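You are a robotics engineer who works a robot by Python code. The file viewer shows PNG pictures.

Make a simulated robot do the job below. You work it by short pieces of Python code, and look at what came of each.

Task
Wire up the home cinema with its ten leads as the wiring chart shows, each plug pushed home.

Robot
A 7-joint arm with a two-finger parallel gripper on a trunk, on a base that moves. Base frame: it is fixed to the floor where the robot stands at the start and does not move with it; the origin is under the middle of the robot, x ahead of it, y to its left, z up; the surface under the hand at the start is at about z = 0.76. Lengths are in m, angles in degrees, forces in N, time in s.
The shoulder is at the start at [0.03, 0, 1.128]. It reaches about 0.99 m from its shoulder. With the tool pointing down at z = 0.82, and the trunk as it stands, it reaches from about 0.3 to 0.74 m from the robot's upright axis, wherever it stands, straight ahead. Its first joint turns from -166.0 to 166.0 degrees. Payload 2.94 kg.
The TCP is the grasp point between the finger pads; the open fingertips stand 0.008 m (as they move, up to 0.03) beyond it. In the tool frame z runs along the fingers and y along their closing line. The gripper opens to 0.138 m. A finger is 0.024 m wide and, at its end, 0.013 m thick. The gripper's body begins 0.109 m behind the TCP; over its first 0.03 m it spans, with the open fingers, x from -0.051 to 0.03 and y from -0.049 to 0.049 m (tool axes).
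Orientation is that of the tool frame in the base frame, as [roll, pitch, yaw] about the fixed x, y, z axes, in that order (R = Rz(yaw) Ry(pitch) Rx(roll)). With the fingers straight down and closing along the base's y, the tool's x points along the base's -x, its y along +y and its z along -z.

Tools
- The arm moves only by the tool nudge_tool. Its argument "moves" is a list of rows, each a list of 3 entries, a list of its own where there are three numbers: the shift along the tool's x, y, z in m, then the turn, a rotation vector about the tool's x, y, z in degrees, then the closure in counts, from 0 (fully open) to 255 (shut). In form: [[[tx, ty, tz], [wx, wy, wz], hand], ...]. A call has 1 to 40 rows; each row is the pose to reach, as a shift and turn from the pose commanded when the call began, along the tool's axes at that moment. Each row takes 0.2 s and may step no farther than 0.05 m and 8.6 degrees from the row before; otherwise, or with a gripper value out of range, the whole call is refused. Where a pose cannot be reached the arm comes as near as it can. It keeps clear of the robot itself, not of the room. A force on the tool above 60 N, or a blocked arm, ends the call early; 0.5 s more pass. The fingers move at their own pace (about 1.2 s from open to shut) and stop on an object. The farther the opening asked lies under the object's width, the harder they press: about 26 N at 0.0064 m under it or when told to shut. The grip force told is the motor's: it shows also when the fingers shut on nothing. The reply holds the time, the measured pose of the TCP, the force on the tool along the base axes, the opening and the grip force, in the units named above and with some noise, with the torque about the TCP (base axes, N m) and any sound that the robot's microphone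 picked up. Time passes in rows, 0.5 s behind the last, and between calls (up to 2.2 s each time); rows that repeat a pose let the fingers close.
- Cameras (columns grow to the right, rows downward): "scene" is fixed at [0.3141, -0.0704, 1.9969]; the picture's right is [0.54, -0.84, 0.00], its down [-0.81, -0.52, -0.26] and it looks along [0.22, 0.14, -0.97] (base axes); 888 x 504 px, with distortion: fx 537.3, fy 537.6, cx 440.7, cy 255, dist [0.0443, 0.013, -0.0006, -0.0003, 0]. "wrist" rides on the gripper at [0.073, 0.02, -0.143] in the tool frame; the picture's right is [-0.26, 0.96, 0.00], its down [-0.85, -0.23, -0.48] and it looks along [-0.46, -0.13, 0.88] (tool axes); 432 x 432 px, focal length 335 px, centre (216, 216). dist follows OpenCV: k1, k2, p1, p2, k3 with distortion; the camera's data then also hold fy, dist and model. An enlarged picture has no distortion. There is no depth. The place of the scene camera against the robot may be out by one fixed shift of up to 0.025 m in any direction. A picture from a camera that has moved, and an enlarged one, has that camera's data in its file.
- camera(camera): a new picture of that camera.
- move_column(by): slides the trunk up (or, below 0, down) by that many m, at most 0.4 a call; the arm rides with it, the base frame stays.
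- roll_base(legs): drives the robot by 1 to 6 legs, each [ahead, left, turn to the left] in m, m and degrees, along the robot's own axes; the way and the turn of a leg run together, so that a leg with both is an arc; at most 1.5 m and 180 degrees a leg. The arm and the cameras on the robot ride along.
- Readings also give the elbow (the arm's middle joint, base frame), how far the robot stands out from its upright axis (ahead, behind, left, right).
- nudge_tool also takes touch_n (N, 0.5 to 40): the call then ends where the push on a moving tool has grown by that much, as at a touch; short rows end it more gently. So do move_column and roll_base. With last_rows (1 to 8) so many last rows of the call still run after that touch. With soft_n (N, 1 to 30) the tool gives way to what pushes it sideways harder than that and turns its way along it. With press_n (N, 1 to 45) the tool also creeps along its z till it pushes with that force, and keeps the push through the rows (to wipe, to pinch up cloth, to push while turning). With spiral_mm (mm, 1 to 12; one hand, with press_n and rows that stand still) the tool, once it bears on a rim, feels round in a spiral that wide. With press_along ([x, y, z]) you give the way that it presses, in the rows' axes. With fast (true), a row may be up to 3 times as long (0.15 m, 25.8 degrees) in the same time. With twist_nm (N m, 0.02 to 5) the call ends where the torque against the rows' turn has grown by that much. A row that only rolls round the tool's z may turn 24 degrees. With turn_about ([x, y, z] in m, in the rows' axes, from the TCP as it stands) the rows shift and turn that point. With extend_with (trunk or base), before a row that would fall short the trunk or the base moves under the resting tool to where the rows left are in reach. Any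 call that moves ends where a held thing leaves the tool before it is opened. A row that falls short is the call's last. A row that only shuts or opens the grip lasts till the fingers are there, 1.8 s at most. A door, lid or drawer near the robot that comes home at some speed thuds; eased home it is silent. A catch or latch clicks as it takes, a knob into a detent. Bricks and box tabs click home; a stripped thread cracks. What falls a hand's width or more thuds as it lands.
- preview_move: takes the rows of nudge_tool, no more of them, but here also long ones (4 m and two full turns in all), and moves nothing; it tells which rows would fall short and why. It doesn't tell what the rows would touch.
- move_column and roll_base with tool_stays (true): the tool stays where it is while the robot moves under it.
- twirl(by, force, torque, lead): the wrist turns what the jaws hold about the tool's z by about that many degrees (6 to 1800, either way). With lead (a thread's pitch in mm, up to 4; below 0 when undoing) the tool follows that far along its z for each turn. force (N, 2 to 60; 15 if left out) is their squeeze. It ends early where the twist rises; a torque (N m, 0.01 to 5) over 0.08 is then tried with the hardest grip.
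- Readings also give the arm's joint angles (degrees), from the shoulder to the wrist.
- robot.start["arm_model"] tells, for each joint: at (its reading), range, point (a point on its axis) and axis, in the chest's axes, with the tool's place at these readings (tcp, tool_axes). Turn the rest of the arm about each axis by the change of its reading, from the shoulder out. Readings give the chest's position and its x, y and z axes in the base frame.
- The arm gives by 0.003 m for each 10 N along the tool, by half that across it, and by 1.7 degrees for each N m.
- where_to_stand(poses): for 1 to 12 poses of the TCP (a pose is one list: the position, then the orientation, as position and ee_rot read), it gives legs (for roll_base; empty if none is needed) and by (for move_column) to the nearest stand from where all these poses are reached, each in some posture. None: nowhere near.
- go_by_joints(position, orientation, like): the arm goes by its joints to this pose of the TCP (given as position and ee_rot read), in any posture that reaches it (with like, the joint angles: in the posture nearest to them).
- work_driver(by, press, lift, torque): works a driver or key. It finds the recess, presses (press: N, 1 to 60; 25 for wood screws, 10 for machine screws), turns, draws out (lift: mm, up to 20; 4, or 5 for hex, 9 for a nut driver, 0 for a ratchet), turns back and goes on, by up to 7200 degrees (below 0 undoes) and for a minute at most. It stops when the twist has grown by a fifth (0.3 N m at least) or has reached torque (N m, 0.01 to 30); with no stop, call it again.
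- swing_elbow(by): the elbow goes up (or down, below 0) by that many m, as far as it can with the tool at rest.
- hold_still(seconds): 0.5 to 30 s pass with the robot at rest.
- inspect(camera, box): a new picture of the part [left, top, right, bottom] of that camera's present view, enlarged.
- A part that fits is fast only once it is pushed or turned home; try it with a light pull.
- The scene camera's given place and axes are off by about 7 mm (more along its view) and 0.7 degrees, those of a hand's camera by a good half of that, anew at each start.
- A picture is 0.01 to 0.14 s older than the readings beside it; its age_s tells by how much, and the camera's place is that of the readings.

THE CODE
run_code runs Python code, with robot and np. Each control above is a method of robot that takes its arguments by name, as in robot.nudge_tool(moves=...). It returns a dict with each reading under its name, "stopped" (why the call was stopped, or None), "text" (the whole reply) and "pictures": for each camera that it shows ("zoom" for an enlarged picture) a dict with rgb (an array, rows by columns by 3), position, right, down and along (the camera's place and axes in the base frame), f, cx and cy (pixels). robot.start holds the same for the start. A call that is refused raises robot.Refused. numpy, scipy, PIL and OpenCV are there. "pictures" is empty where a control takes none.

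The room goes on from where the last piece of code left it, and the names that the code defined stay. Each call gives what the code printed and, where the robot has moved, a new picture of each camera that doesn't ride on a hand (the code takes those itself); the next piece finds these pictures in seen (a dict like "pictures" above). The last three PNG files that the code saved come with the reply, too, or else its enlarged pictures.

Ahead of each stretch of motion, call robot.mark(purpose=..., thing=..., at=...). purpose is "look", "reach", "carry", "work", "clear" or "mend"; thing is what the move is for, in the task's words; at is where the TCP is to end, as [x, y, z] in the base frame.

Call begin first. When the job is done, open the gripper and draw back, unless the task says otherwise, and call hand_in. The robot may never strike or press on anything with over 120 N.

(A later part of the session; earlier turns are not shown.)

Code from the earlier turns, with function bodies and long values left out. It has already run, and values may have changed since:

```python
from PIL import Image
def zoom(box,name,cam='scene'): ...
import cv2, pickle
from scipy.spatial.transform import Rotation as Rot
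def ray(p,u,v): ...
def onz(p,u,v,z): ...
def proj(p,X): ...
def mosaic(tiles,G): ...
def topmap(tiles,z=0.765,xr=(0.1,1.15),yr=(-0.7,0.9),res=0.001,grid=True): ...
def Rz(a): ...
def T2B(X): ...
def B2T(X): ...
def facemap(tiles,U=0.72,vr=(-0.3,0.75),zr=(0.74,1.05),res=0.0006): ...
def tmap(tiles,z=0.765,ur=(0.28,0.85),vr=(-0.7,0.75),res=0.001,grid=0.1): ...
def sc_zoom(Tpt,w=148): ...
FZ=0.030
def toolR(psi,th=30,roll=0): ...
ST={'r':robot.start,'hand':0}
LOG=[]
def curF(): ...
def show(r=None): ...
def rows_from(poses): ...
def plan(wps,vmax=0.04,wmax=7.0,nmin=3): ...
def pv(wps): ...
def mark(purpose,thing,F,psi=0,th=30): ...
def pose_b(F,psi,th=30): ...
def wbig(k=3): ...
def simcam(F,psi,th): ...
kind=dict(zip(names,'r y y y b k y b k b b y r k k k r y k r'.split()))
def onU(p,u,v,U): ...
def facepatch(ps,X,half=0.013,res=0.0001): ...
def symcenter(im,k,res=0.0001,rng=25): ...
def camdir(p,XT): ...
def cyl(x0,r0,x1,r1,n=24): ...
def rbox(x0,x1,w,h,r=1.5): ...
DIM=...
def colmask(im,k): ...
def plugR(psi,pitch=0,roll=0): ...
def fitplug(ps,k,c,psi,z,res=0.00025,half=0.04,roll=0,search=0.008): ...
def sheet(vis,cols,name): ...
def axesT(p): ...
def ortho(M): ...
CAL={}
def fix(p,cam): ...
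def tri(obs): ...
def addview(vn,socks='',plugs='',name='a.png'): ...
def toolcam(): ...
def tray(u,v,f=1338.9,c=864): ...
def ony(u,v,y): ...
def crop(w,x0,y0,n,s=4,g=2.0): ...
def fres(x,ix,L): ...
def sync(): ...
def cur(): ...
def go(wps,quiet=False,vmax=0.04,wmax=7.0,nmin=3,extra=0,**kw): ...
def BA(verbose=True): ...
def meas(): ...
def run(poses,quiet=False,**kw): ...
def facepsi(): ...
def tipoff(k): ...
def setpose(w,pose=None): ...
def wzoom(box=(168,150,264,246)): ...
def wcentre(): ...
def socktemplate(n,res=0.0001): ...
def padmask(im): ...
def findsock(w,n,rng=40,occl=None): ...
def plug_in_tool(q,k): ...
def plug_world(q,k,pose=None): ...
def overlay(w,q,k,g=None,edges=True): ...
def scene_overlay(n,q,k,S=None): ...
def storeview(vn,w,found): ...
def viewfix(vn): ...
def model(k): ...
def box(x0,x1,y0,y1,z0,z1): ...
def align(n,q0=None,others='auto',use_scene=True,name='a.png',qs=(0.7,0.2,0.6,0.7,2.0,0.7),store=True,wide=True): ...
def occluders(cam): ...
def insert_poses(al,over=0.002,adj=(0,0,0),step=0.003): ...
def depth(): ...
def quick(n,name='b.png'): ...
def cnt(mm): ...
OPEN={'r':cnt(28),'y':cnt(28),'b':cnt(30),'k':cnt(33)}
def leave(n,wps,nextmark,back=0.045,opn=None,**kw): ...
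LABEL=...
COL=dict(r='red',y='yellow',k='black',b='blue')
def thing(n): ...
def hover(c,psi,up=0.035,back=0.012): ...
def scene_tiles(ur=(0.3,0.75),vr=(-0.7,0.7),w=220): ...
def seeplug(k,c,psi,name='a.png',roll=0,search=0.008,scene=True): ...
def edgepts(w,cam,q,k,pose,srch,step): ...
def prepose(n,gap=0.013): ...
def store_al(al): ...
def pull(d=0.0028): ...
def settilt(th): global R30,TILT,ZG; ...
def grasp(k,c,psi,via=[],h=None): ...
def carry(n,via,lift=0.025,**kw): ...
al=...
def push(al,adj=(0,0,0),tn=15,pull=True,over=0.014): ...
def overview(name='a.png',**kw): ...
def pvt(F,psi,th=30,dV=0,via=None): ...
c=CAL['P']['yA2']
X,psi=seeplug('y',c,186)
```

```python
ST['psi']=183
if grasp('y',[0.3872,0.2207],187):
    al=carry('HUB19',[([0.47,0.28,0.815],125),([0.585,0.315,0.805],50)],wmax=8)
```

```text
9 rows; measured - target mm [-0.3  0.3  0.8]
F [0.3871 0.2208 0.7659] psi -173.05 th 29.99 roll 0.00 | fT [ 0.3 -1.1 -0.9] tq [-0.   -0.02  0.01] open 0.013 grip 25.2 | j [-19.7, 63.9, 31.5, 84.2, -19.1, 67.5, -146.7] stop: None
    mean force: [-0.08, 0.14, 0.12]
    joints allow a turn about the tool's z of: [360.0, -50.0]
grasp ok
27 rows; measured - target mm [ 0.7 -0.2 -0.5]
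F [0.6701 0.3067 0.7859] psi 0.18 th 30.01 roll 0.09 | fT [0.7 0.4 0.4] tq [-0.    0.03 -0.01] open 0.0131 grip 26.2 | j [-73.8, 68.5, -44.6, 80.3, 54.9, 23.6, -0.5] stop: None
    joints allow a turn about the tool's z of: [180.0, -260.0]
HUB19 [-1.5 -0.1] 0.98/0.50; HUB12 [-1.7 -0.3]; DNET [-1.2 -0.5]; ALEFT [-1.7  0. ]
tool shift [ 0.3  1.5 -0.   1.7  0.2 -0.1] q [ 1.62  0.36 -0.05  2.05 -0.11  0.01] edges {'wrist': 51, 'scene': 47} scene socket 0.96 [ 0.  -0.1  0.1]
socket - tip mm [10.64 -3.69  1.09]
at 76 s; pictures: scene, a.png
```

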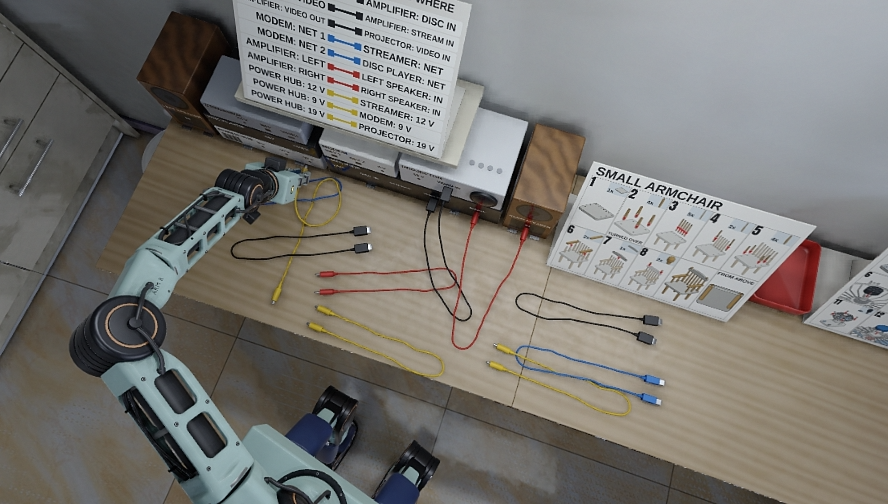

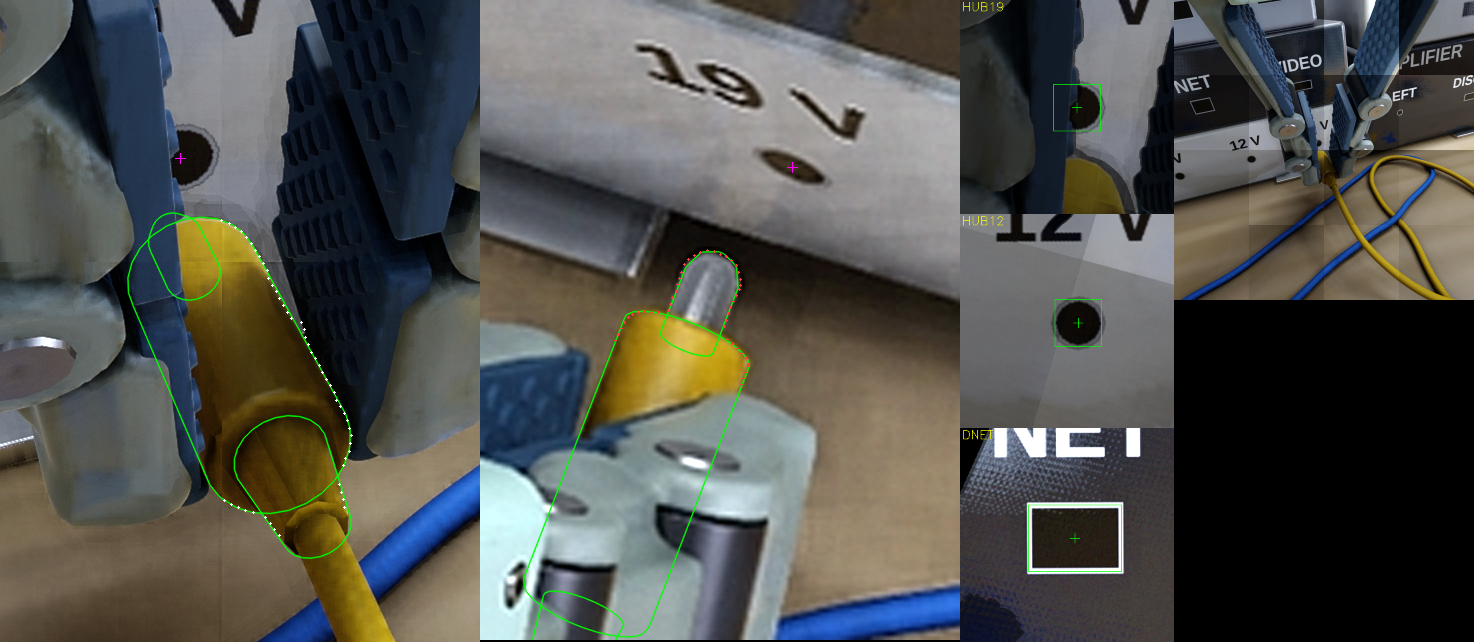

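```python
print(B2T(ST['r']['elbow']))
r=push(al,pull=False); store_al(al)
if r['home']: r=pull(0.0025)
```

```text
[0.22270594 0.27588265 1.2356    ]
13 rows; measured - target mm [-14.3  -0.4   0.6]
F [0.6916 0.3052 0.7872] psi -1.87 th 29.10 roll 0.14 | fT [-4.3 -0.2  0.5] tq [-0.02  0.08  0.03] open 0.0128 grip 26.1 | j [-72.1, 72.0, -47.6, 73.5, 52.8, 29.2, 5.4] stop: stopped in row 12: the force on the tool changed by as much as was asked; the commanded pose now lies on the row's line, as far along as the tool got
    joints allow a turn about the tool's z of: [170.0, -250.0]
    heard: snap
    stopped in row 12: the force on the tool changed by as much as was asked; the commanded pose now lies on the row's line, as far along as the tool got
tip - socket [array([10.5, -0.3, -0.2]), array([ 9.7, -0.3,  0.2])] pin 10
HOME
pull ['mean force: [1.6, 1.27, -0.94]'] tip - socket [9.1 0.3 0.3]
at 80 s; pictures: scene, b.png
```

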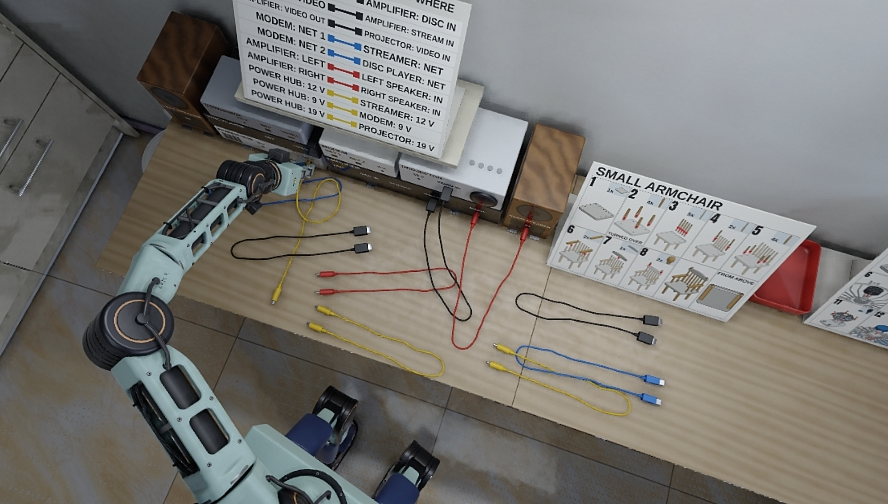

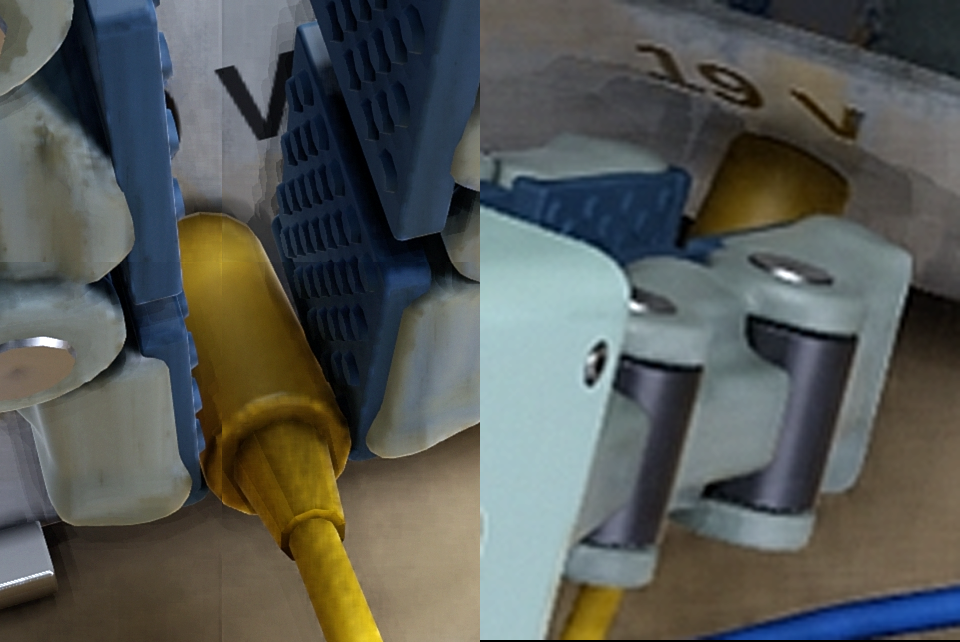

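```python
def scplug(k,c,psi,search=0.008,roll=0):
    z=CAL['zt']+DIM[k]['h']/2000; X,p,im=fitplug([fix(sc_zoom([c[0],c[1],z]),'scene')],k,c,psi,z,search=search,roll=roll); print('scene sees',np.round(X,4),round(p,1)); ST['scim']=im; return X,p
c,psi=scplug('r',CAL['P']['rA1'],110)
leave('HUB19',[([0.55,0.23,0.84],55,30,OPEN['r']),(hover(c,psi),psi,30,OPEN['r'])],('reach',thing('ALEFT'),c,psi),wmax=8)
X,psi=seeplug('r',c,psi)
```

```text
scene sees [0.4654 0.1706 0.7662] 110.7
released: open 0.0281 f [ 0.2 -1.4 -0.1]
18 rows; measured - target mm [-0.3 -0.3 -2.6]
F [0.4693 0.1592 0.7997] psi 110.65 th 29.95 roll -0.12 | fT [-0.4  0.6 -1. ] tq [-0.03  0.03 -0.06] open 0.0281 grip 0.0 | j [7.8, 53.4, 32.9, 102.7, 3.5, 39.1, -112.3] stop: None
    joints allow a turn about the tool's z of: [330.0, -110.0]
wrist [0.4637 0.1727 0.7662] 110.3
scene [0.4647 0.1747 0.7662] 117.5
at 84 s; pictures: scene, a.png
```

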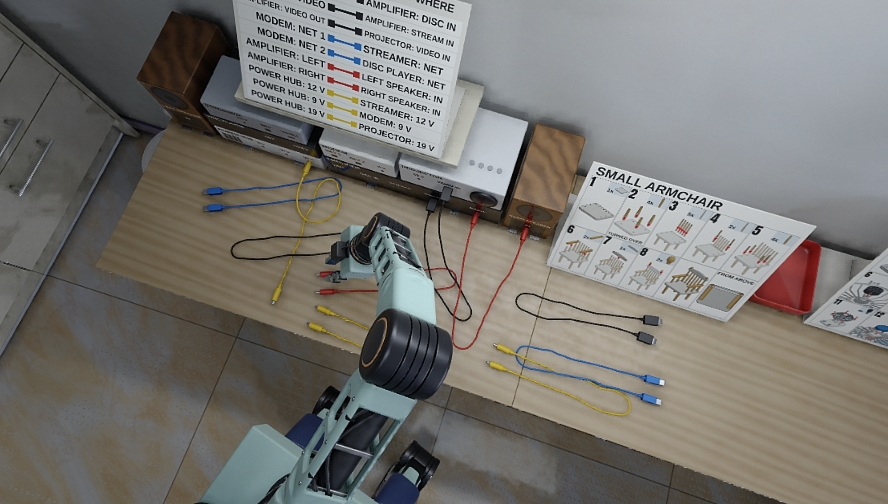

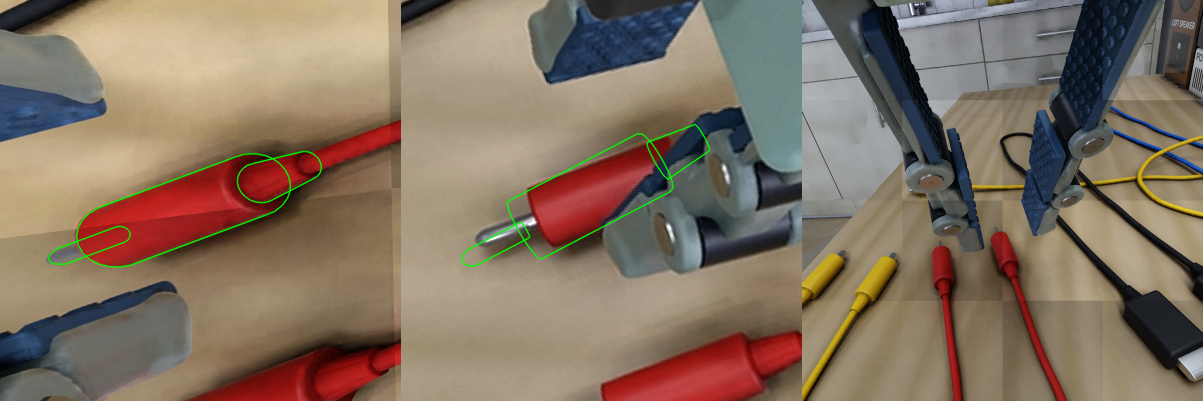

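```python
def run(poses,quiet=False,**kw):
    p0,R0=cur(); r=robot.nudge_tool(moves=rows_from(poses),**kw); ST['r']=r; ST['hand']=int(round(poses[-1][2])); LOG.append(r['text'])
    pm,Rm=meas(); ST['meas']=(pm,Rm); Rc=poses[-1][1]; pc=np.asarray(poses[-1][0])-Rc[:,2]*FZ
    f=B2T(r['force']); fn=np.linalg.norm(f); defl=f*0.0005 if fn>2.5 else 0
    free=r['stopped'] is None and 'a touch in row' not in r['text'] and not any(k in kw for k in('press_n','soft_n'))
    var=ST.get('var',1e-6)+(0.0001+0.005*np.linalg.norm(pc-p0))**2 if free else 1e-3
    if free and np.linalg.norm(pm-defl-pc)>0.004: var=1e-3
    g=var/(var+0.0006**2+(0.0003*fn)**2*(fn>2.5)); ST['var']=var*(1-g); dR=Rot.from_matrix(Rc.T@Rm).as_rotvec()
    gr=1 if not free else (0.5 if fn<2.5 else 0)
    ST['pose']=(pc+g*(pm-defl-pc),Rc@Rot.from_rotvec(dR*gr).as_matrix())
    if not quiet: print(len(poses),'rows; measured - target mm',np.round((pm+Rm[:,2]*FZ-poses[-1][0])*1e3,1),'elbow',np.round(B2T(r['elbow']),2)); show()
    return r
def tie(c,X,g=0.7):
    """c: plug by the scene camera, X: by the wrist camera. Corrects the tracked hand and gives the grasp point."""
    p,R=cur(); o=p+R@toolcam()[0]; d=X-o; d/=np.linalg.norm(d); e=c-X; e=e-d*(e@d); ST['pose']=(p+g*e,R); o=o+g*e
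    G=o+d*(X[2]-o[2])/d[2]; print('hand corrected by',np.round(g*e*1e3,1),'grasp at',np.round(G,4)); return G
G=tie(c,X)
if grasp('r',G,110.5):
    al=carry('ALEFT',[([0.57,0.215,0.82],45)],lift=0.03,wmax=8)
```

```text
hand corrected by [ 0.9 -0.5 -0.9] grasp at [0.4649 0.1712 0.7662]
9 rows; measured - target mm [-1.2  0.1  0.6] elbow [ 0.33 -0.1   1.3 ]
F [0.4643 0.1712 0.7658] psi 110.53 th 29.89 roll -0.14 | fT [ 0.5  0.3 -0.8] tq [ 0.03 -0.04 -0.04] open 0.0129 grip 25.7 | j [5.8, 57.3, 32.0, 102.5, 2.7, 35.1, -111.9] stop: None
    mean force: [0.03, -0.06, 0.12]
    joints allow a turn about the tool's z of: [330.0, -110.0]
grasp ok
17 rows; measured - target mm [-0.3 -1.4 -0.5] elbow [0.25 0.24 1.29]
F [0.6656 0.2256 0.7978] psi 0.22 th 30.12 roll 0.04 | fT [-0.1  0.3 -0.8] tq [ 0.01 -0.    0.03] open 0.0129 grip 26.1 | j [-67.1, 60.4, -39.3, 92.2, 65.4, 16.8, -22.6] stop: None
    joints allow a turn about the tool's z of: [200.0, -260.0]
ALEFT [-1.5 -0.2] 0.81/0.29; DVID [-1.3 -0.3]; NET1 [-1.2 -0.2]; M9 [-1.1 -0.1]; ADISC [-1.6 -0.2]; ASTR [-1.5  0. ]
tool shift [ 0.4  1.5  0.1  0.8 -0.3 -1.6] q [ 0.75 -0.2  -1.06  0.86  2.05 -0.01] edges {'wrist': 57, 'scene': 46} scene socket 0.78 [ 0.  -0.1  0. ]
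socket - tip mm [12.22 -1.7   1.02]
at 91 s; pictures: scene, a.png
```

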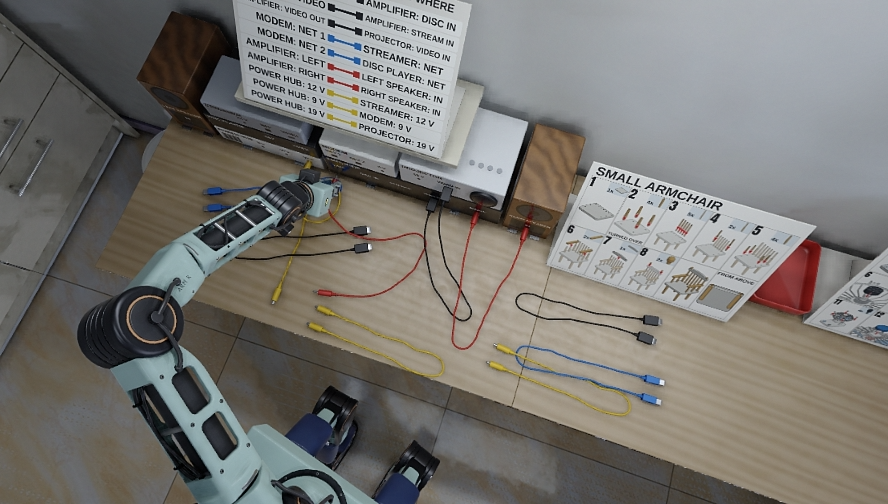

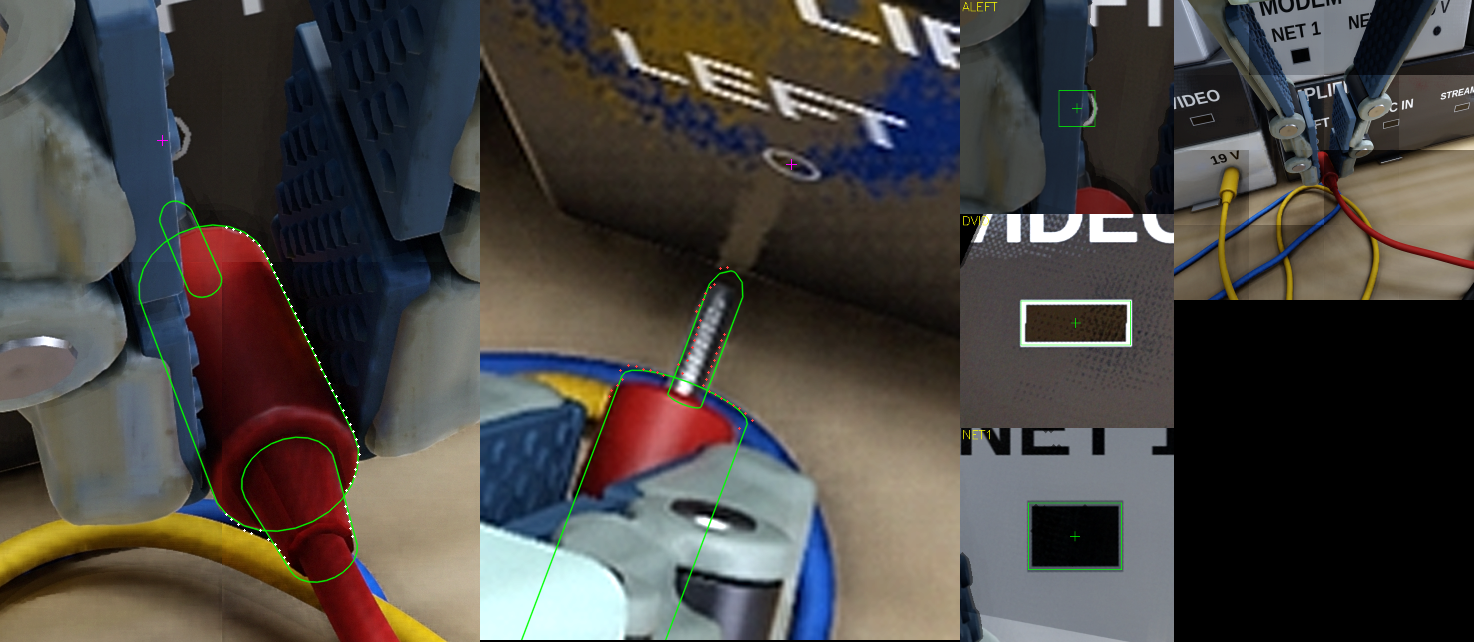

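```python
def edgepts(w,cam,q,k,pose,srch,step):
    c,Rp=plug_world(q,k,pose); p,R=pose; parts=model(k); o=B2T(w['position']); mmpx=np.linalg.norm(c-o)/w['f']*1e3
    UV=[proj(w,T2B(P@Rp.T+c)).astype(np.float32) for P in parts]; H=[cv2.convexHull(uv,returnPoints=False)[:,0] for uv in UV]; HP=[uv[h] for uv,h in zip(UV,H)]
    OC=[cv2.convexHull(proj(w,T2B(P@R.T+p)).astype(np.float32)) for P in occluders(cam)]
    img=cv2.GaussianBlur(np.log(w['rgb'].astype(np.float32)+12),(0,0),0.8) if cam=='wrist' else w['rgb'].astype(np.float32); out=[]; L=DIM[k]['L']/2000
    for pi,(P,uv,h) in enumerate(zip(parts,UV,H)):
        ctr=uv[h].mean(0); acc=0
        for a,b in zip(h,np.roll(h,-1)):
            l=np.linalg.norm(uv[b]-uv[a])*mmpx
            if l<1e-6: continue
            while acc<l:
                t=acc/l; acc+=step; X=P[a]*(1-t)+P[b]*t; m=uv[a]*(1-t)+uv[b]*t; n=np.array([uv[b][1]-uv[a][1],uv[a][0]-uv[b][0]]); n/=np.linalg.norm(n)
                if n@(m-ctr)<0: n=-n
                pt=(float(m[0]),float(m[1]))
                if pi==1 and (X[0]<-L-0.0095 or cam=='scene'): continue
                if pi==2 and X[0]<L+0.0005: continue
                if cam=='scene' and X[0]<L-0.003: continue
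                if any(cv2.pointPolygonTest(HP[j],pt,True)>-0.3/mmpx for j in range(3) if j!=pi and not(pi==0 and j==2 and cam=='wrist')): continue
                if any(cv2.pointPolygonTest(Q,pt,True)>-0.4/mmpx for Q in OC): continue
                s=np.linspace(-srch,srch,41)/mmpx; tt=np.array([-n[1],n[0]]); S=m+s[:,None,None]*n+np.array([-0.25,0,0.25])[None,:,None]/mmpx*tt
                if S.min()<1 or S[...,0].max()>img.shape[1]-2 or S[...,1].max()>img.shape[0]-2: continue
                v=cv2.remap(img,S[...,0].astype(np.float32),S[...,1].astype(np.float32),cv2.INTER_LINEAR).mean(1)
                if cam=='scene':
                    if pi==0 and k!='k':
                        e={'r':v[:,0]-v[:,1],'y':v[:,1]-v[:,2],'b':v[:,2]-v[:,0]}[k]; hi,lo=e[:5].mean(),e[-4:].mean()
                        if hi-lo>20 and abs(lo)<35:
                            j=np.nonzero(e>(hi+lo)/2)[0].max()
                            if j<38: out.append((X,m+(s[j]+(s[1]-s[0])/2)*n,n,mmpx,pi))
                        elif hi>25 and lo<-20:
                            j=np.nonzero(e>hi*0.4)[0].max(); out.append((X,m+s[j]*n,n,mmpx,pi))
                        continue
                    bg=v[-4:].mean(0); dd=np.linalg.norm(v-bg,axis=1); th=min(0.5*dd.max(),0.36*np.linalg.norm(bg)+6)
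                    if dd.max()>22 and np.ptp(bg)<0.5*bg.max()+6:
                        j=np.nonzero(dd>th)[0].max()
                        if j<38: out.append((X,m+(s[j]+(s[1]-s[0])/2)*n,n,mmpx,pi))
                    continue
                d=np.gradient(v,axis=0)/(s[1]-s[0]); ch=d-d.mean(1,keepdims=True); g=np.sqrt((d**2).sum(1)+(4 if pi<2 and k!='k' else 0)*(ch**2).sum(1))
                gw=g*np.exp(-0.5*(s*mmpx/srch)**2); j=gw.argmax()
                if 0<j<40 and g[j]>0.04: out.append((X,m+s[j]*n,n,mmpx,pi))
            acc-=l
    return out
al=align('ALEFT',use_scene=False,qs=(0.7,0.2,0.5,0.7,1.0,0.7))
al=align('ALEFT',qs=(0.7,0.2,0.5,0.7,1.0,0.7))
```

```text
ALEFT [-1.5 -0.2] 0.81/0.29; DVID [-1.3 -0.3]; NET1 [-1.2 -0.2]; M9 [-1.1 -0.1]; ADISC [-1.6 -0.2]; ASTR [-1.5  0. ]
tool shift [ 0.   1.4  0.2  1.2 -0.4 -0.2] q [-1.44  0.14  0.39  0.3   0.27  0.04] edges {'wrist': 55} scene socket 0.78 [ 0.  -0.1  0. ]
socket - tip mm [14.72 -1.72  0.37]
ALEFT [-1.5 -0.2] 0.80/0.29; DVID [-1.3 -0.3]; NET1 [-1.2 -0.2]; M9 [-1.1 -0.1]; ADISC [-1.6 -0.2]; ASTR [-1.5  0. ]
tool shift [ 0.1  1.4  0.1  1.2 -0.5 -0.1] q [-0.72  0.01 -0.11  0.42  0.67  0.02] edges {'wrist': 55, 'scene': 52} scene socket 0.78 [ 0.  -0.1  0. ]
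socket - tip mm [13.96 -1.64  0.69]
at 91 s; pictures: a.png
```

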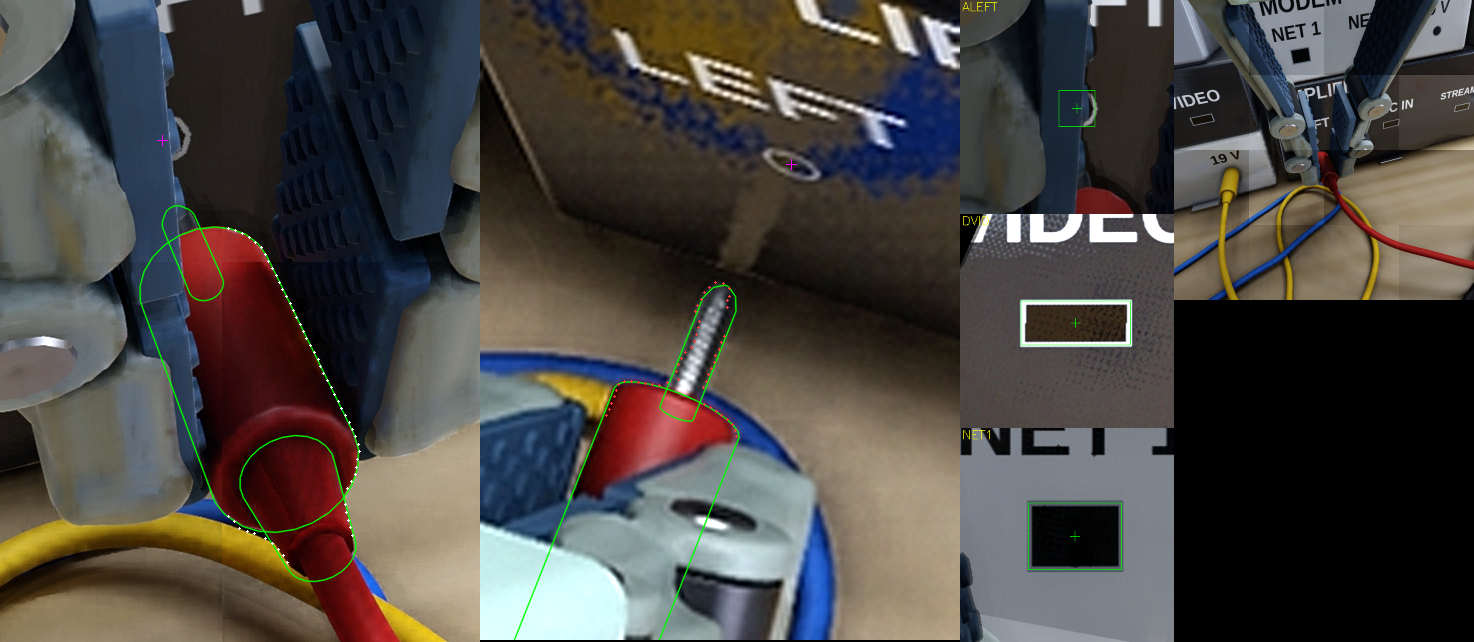

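```python
r=push(al,tn=12); store_al(al)
if r['home']:
    c,psi=scplug('r',CAL['P']['rA2'],106); Image.fromarray(ST['scim']).save('b.png')
    leave('ALEFT',[([0.54,0.19,0.85],50,30,OPEN['r']),(hover(c,psi),psi,30,OPEN['r'])],('reach',thing('LSPK'),c,psi),wmax=8)
    X,psi=seeplug('r',c,psi,scene=False)
```

```text
17 rows; measured - target mm [-11.7  -1.3   0.8] elbow [0.25 0.24 1.26]
F [0.693  0.2238 0.8009] psi -0.28 th 29.40 roll 0.03 | fT [ 1.5  1.1 -2.2] tq [0.01 0.05 0.05] open 0.0129 grip 25.7 | j [-66.0, 64.4, -43.0, 85.0, 61.7, 22.8, -16.3] stop: None
    joints allow a turn about the tool's z of: [190.0, -250.0]
    a touch in row 13; it went on from row 15
    heard: snap
tip - socket [array([13.4, -1.8,  1.9]), array([14.1, -1.2,  0.8])] pin 14
HOME
scene sees [0.4223 0.1585 0.7662] 100.1
released: open 0.0276 f [0.1 0.3 0. ]
17 rows; measured - target mm [-0.8  0.3  0.3] elbow [ 0.29 -0.08  1.37]
F [0.4238 0.147  0.8014] psi 100.10 th 30.14 roll -0.03 | fT [-0.5  0.8 -0.4] tq [-0.01  0.02 -0.01] open 0.0276 grip 0.1 | j [4.8, 44.3, 23.3, 117.6, 28.5, 29.7, -127.2] stop: None
    joints allow a turn about the tool's z of: [330.0, -120.0]
wrist [0.4211 0.1586 0.7662] 100.0
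at 100 s; pictures: scene, b.png, a.png
```

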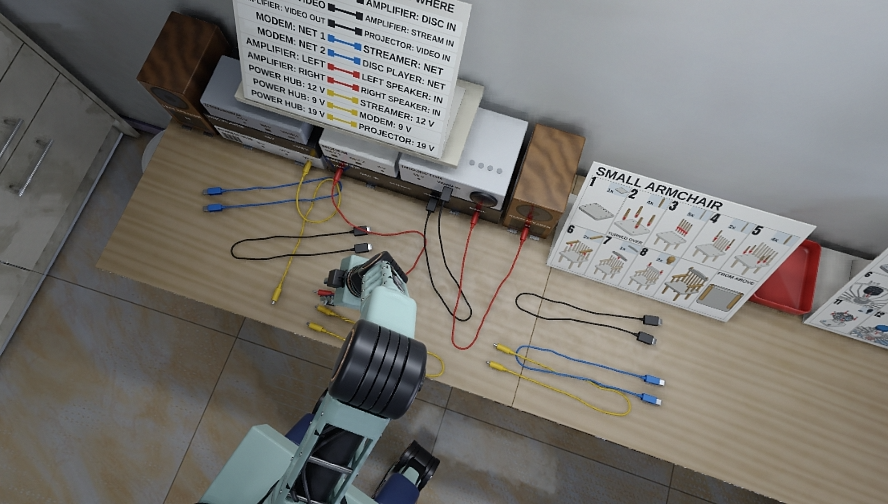

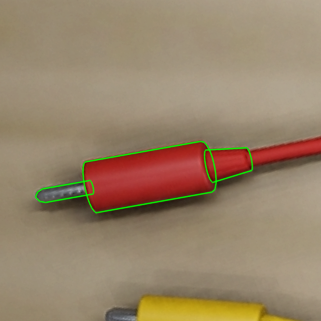

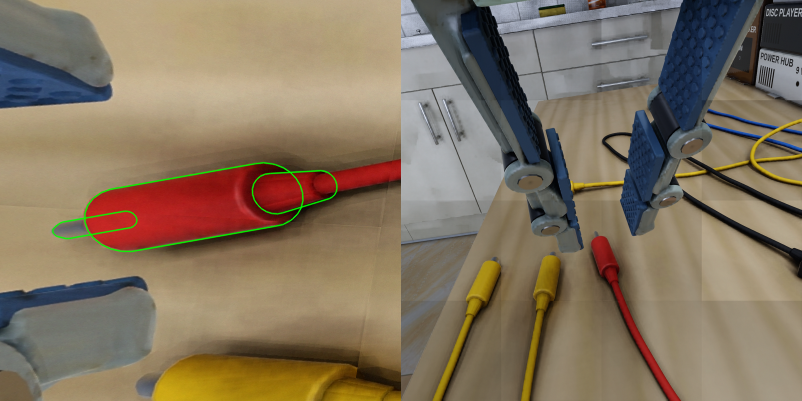

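```python
def roll(dV,dU=0.0,**kw):
    h=np.radians(ST['r']['robot x, y, heading'][2]); d=Rz(-h)@T2B([dU,dV,0])
    r=robot.roll_base(legs=[[float(d[0]),float(d[1]),0.0]],**kw); ST['r']=r; LOG.append(r['text']); ST['pose']=ST['meas']=meas(); ST['var']=0.0006**2
    xy=r['robot x, y, heading']; print('base at',np.round(B2T([xy[0],xy[1],0])[:2],3),xy[2]); show(); return r
G=tie(c,X)
if grasp('r',G,100):
    F=curF()[0]; mark('carry',thing('LSPK'),prepose('LSPK'))
    go([(F+[0.003,0.005,0.05],100,30,255),([0.45,0.22,0.91],85,30,255)])
    roll(0.2)
```

```text
hand corrected by [ 0.9  0.  -0. ] grasp at [0.422  0.1586 0.7662]
9 rows; measured - target mm [-1.5  0.7  0.4] elbow [ 0.31 -0.08  1.34]
F [0.4212 0.1589 0.7657] psi 100.00 th 29.91 roll -0.04 | fT [ 1.2  0.2 -0.6] tq [ 0.03  0.   -0.02] open 0.0128 grip 25.6 | j [3.4, 49.6, 23.7, 116.9, 28.4, 24.6, -127.7] stop: None
    mean force: [0.12, 0.07, -0.02]
    joints allow a turn about the tool's z of: [330.0, -120.0]
grasp ok
7 rows; measured - target mm [-0.2 -0.1  1.6] elbow [ 0.22 -0.03  1.43]
F [0.4499 0.2199 0.9111] psi 85.04 th 30.16 roll -0.03 | fT [-0.5  0.8  0.1] tq [-0.   -0.01  0.04] open 0.0128 grip 26.0 | j [-4.3, 27.5, 24.2, 119.7, 36.7, 31.5, -105.3] stop: None
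    joints allow a turn about the tool's z of: [300.0, -150.0]
base at [0.005 0.199] -0.0
F [0.4521 0.4205 0.9111] psi 85.18 th 30.01 roll -0.23 | fT [ 0.6  0.7 -1.1] tq [-0.03  0.01  0.  ] open 0.0128 grip 25.8 | j [-4.8, 27.4, 23.8, 119.7, 36.2, 31.3, -104.8] stop: None
at 107 s; pictures: scene
```

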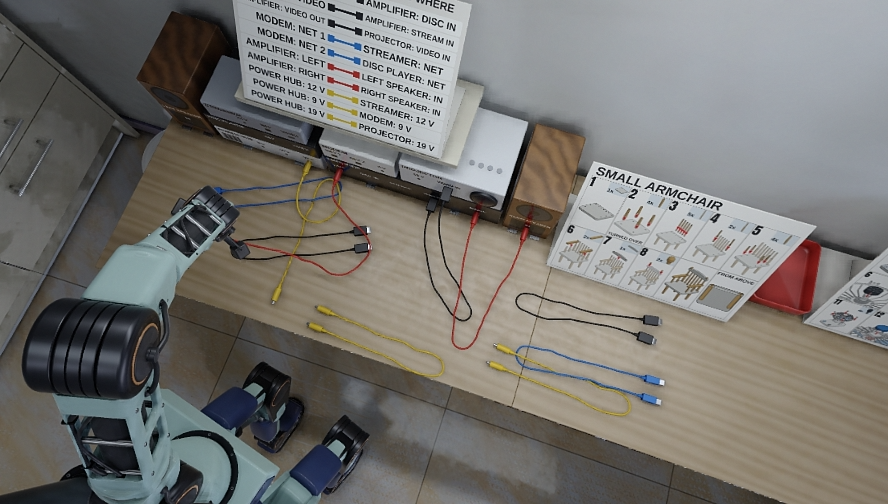

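```python
Image.fromarray(sc_zoom([0.56,0.16,0.77],w=170)['rgb']).save('a.png')
```

```text
at 107 s; pictures: a.png
```

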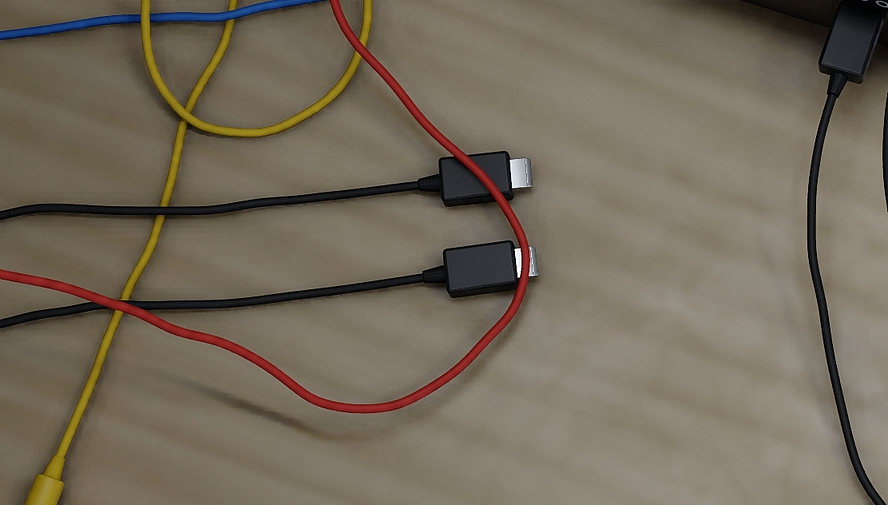

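```python
QS=(0.7,0.2,0.5,0.7,1.2,0.7)
def carry(n,via,lift=0.025,**kw):
    pre=prepose(n); mark('carry',thing(n),pre,0,TILT); F,psi,th,_=curF(); psi=ST['psi']
    go([(F+[0,0,lift],psi,th,255)]*(lift>0)+[(v[0],v[1],TILT,255) for v in via]+[(pre,facepsi(),TILT,255)],**kw); ST['psi']=0
    return align(n,qs=QS)
ST['psi']=85
al=carry('LSPK',[([0.53,0.55,0.925],55),([0.62,0.605,0.865],15)],lift=0,vmax=0.035)
```

```text
16 rows; measured - target mm [ 0.6 -0.1  0.6] elbow [0.21 0.5  1.21]
F [0.6654 0.6073 0.7989] psi 0.06 th 29.99 roll -0.18 | fT [ 0.1 -0.4 -0.7] tq [-0.01 -0.03  0.01] open 0.0128 grip 26.0 | j [-77.1, 74.0, -46.2, 63.2, 37.1, 33.8, 26.0] stop: None
    joints allow a turn about the tool's z of: [160.0, -250.0]
LSPK [-1.8  0.4] 0.94/0.44
tool shift [ 0.2  1.8 -0.5  0.   0.1  0. ] q [-0.37  0.05  0.27  0.01  0.47  0.01] edges {'wrist': 54, 'scene': 46} scene socket 0.78 [0. 0. 0.]
socket - tip mm [12.63 -2.85  0.12]
at 111 s; pictures: scene, a.png
```

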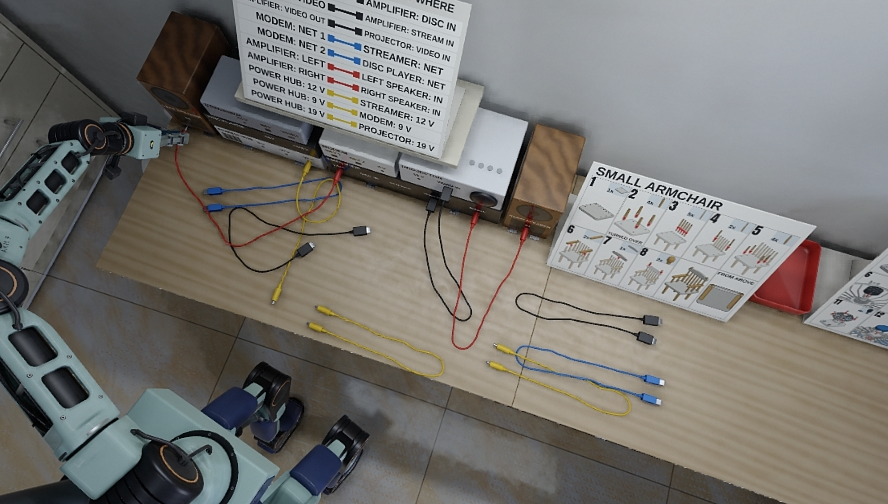

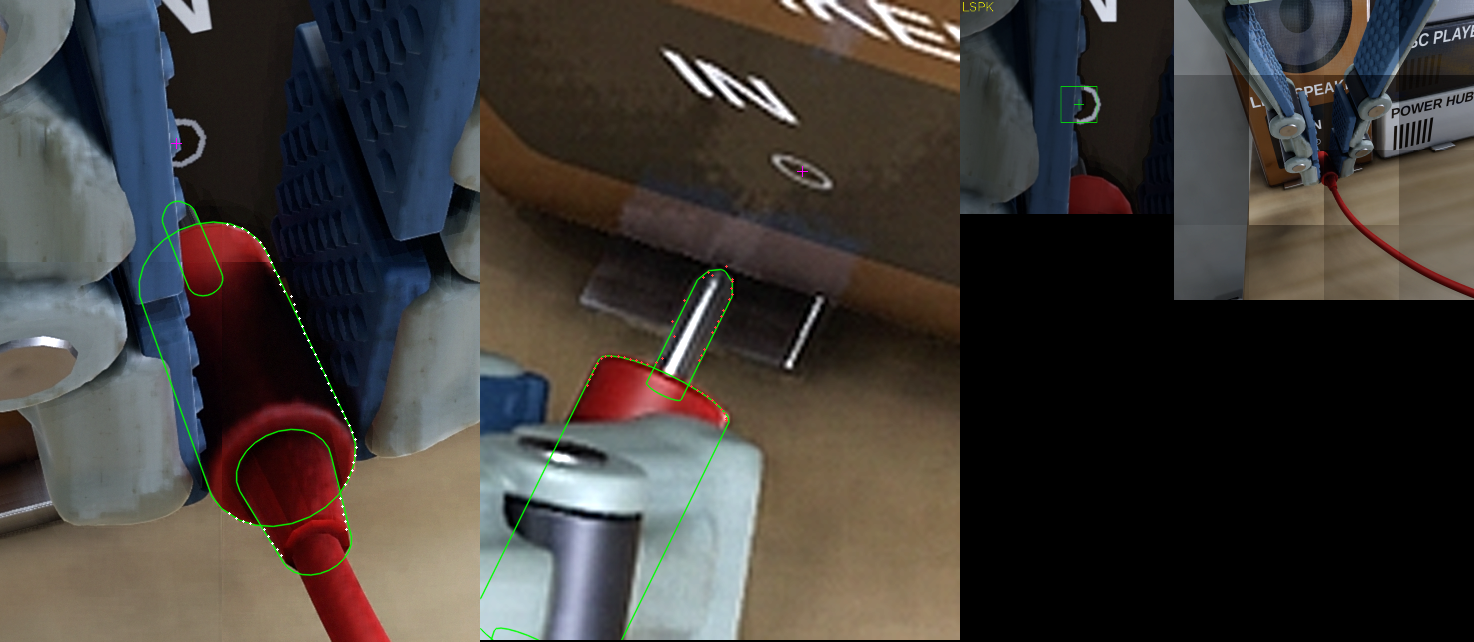

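```python
r=push(al,tn=12); store_al(al)
T=scene_tiles(vr=(0.0,0.68),w=160); Image.fromarray(tmap(T,z=0.765,ur=(0.30,0.76),vr=(0.0,0.68),res=0.0005,grid=0.05)).save('a.png')
```

```text
17 rows; measured - target mm [-12.9  -1.4  -0.1] elbow [0.24 0.48 1.19]
F [0.6899 0.6053 0.7984] psi 0.02 th 29.77 roll 0.04 | fT [ 2.3 -0.9  0.5] tq [-0.03 -0.01  0.01] open 0.0128 grip 25.9 | j [-72.7, 76.3, -45.8, 56.1, 36.3, 36.8, 26.4] stop: None
    joints allow a turn about the tool's z of: [160.0, -240.0]
    a touch in row 13; it went on from row 15
    heard: snap
tip - socket [array([11.7, -1. , -0.3]), array([12.9, -1.4, -0. ])] pin 14
HOME
at 114 s; pictures: scene, b.png, a.png
```

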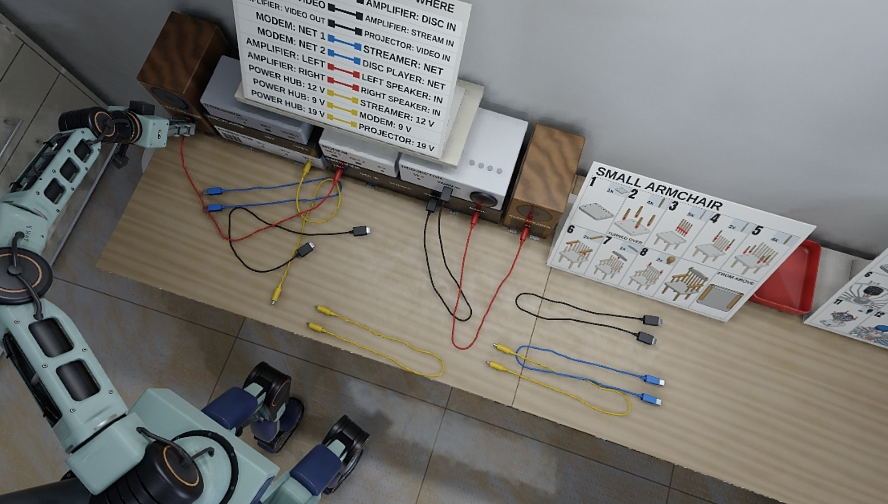

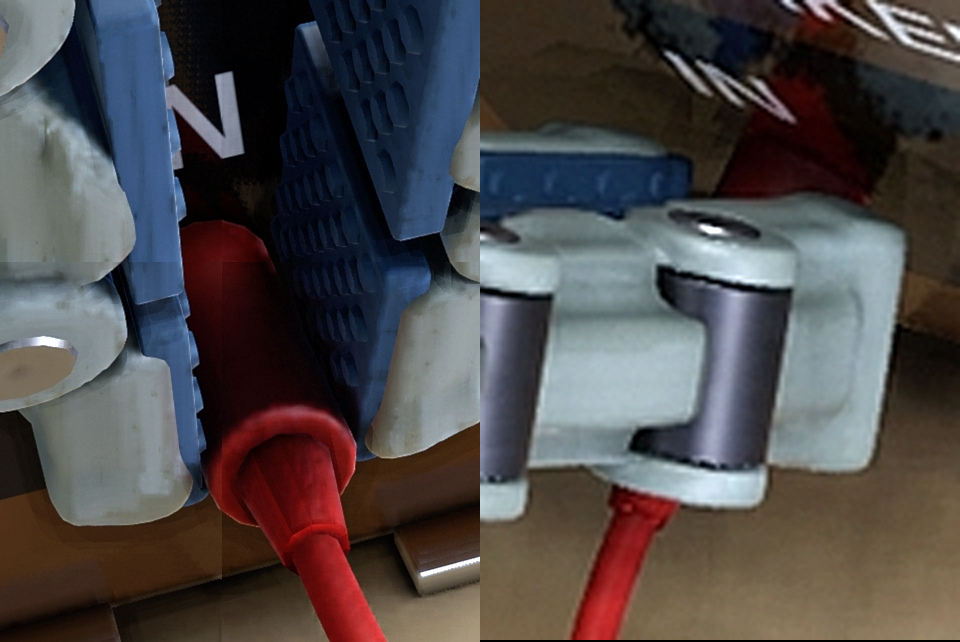

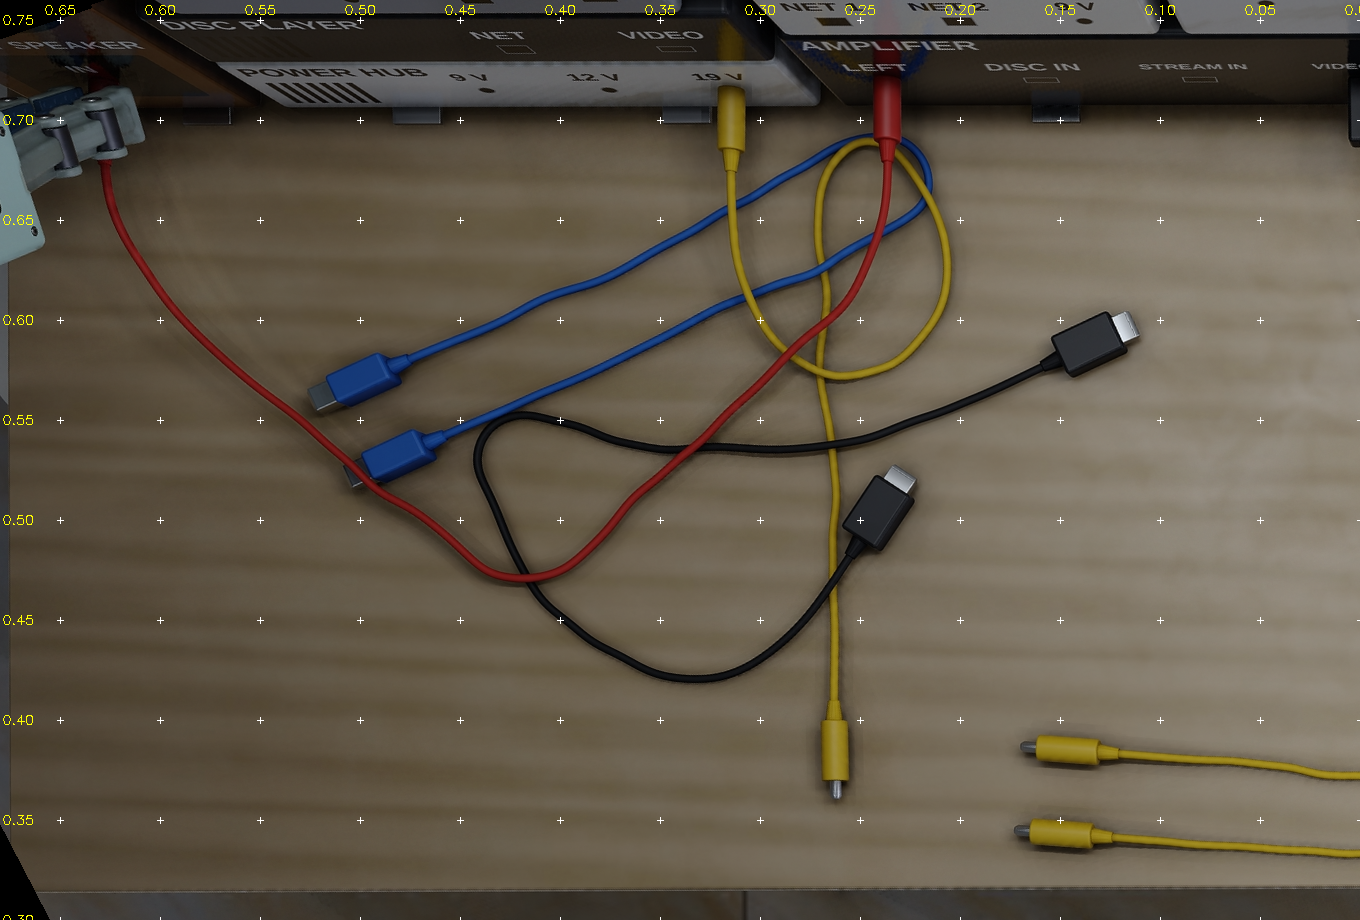

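```python
c,psi=scplug('k',[0.588,0.135],-65)
leave('LSPK',[([0.57,0.36,0.87],-30,30,OPEN['k']),(hover(c,psi),psi,30,OPEN['k'])],('reach',thing('ADISC'),c,psi),wmax=8,vmax=0.045)
X,psi2=seeplug('k',c,psi,scene=False)
```

```text
scene sees [0.5876 0.1359 0.7652] -64.9
released: open 0.0275 f [ 0.1 -0.8  0. ]
15 rows; measured - target mm [1.1 0.1 2.8] elbow [0.27 0.44 1.25]
F [0.5836 0.1468 0.8028] psi -64.86 th 29.87 roll -0.22 | fT [0.2 1.  0.5] tq [-0.01 -0.01  0.02] open 0.0328 grip 0.2 | j [-65.5, 67.7, -58.2, 101.3, 45.1, 32.2, 45.7] stop: None
    joints allow a turn about the tool's z of: [140.0, -300.0]
wrist [0.5865 0.1354 0.7652] -66.7
at 119 s; pictures: scene, a.png
```

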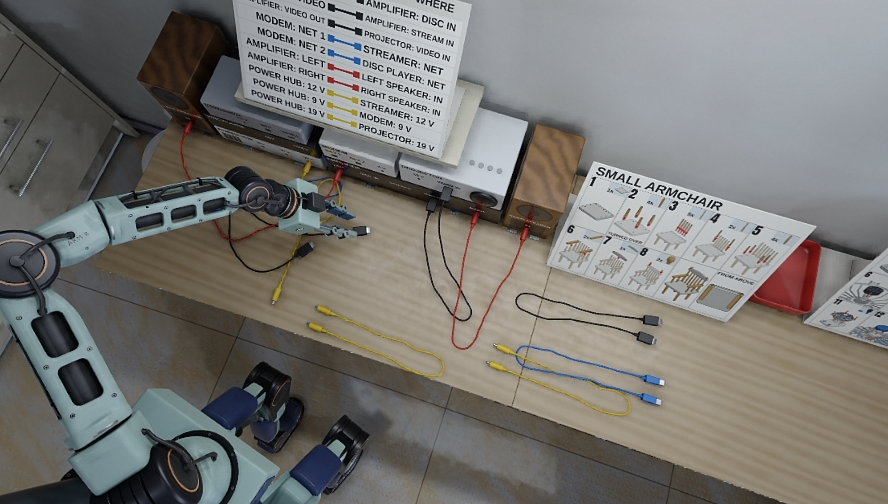

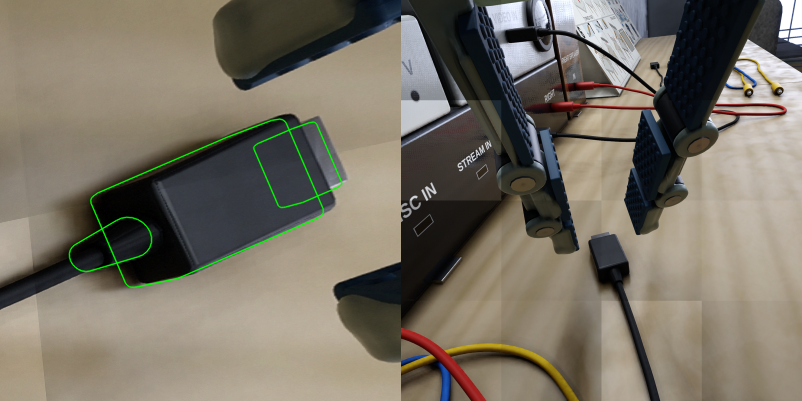

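```python
def fwd(psi): return np.array([np.cos(np.radians(psi)),np.sin(np.radians(psi)),0])
G=tie(c,X+0.0013*fwd(psi))
if grasp('k',G,-65.3):
    al=carry('ADISC',[([0.625,0.143,0.80],-30)],lift=0.02)
```

```text
hand corrected by [ 0.5  0.6 -0.5] grasp at [0.5875 0.1354 0.7652]
9 rows; measured - target mm [ 0.5 -2.5  1.2] elbow [0.29 0.43 1.22]
F [0.5877 0.1341 0.7662] psi -65.28 th 30.17 roll -0.02 | fT [ 1.1 -0.5  0. ] tq [-0.   -0.01 -0.01] open 0.0214 grip 26.4 | j [-62.2, 71.2, -54.8, 99.7, 47.0, 28.3, 45.6] stop: None
    mean force: [0.1, -0.05, 0.24]
    joints allow a turn about the tool's z of: [140.0, -300.0]
grasp ok
13 rows; measured - target mm [ 1.2  1.  -1.1] elbow [0.32 0.15 1.35]
F [0.6708 0.1521 0.7986] psi 0.31 th 30.04 roll -0.05 | fT [-0.2 -0.   0. ] tq [ 0.01 -0.05 -0.02] open 0.0214 grip 26.2 | j [-5.7, 47.5, 4.7, 103.2, 13.2, -0.6, -20.1] stop: None
    joints allow a turn about the tool's z of: [310.0, -260.0]
ADISC [-0.7  0.5] 0.91/0.86; NET1 [-0.9  0.7]; M9 [-0.8  0.4]; ASTR [-0.7  0.4]
tool shift [ 0.2  0.7 -0.6 -1.  -0.1  0.1] q [-0.02 -0.14 -2.18  0.75  2.49  3.34] edges {'wrist': 93, 'scene': 36} scene socket 0.73 [0.  0.1 0. ]
socket - tip mm [12.19 -2.57  1.98]
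at 124 s; pictures: scene, a.png
```

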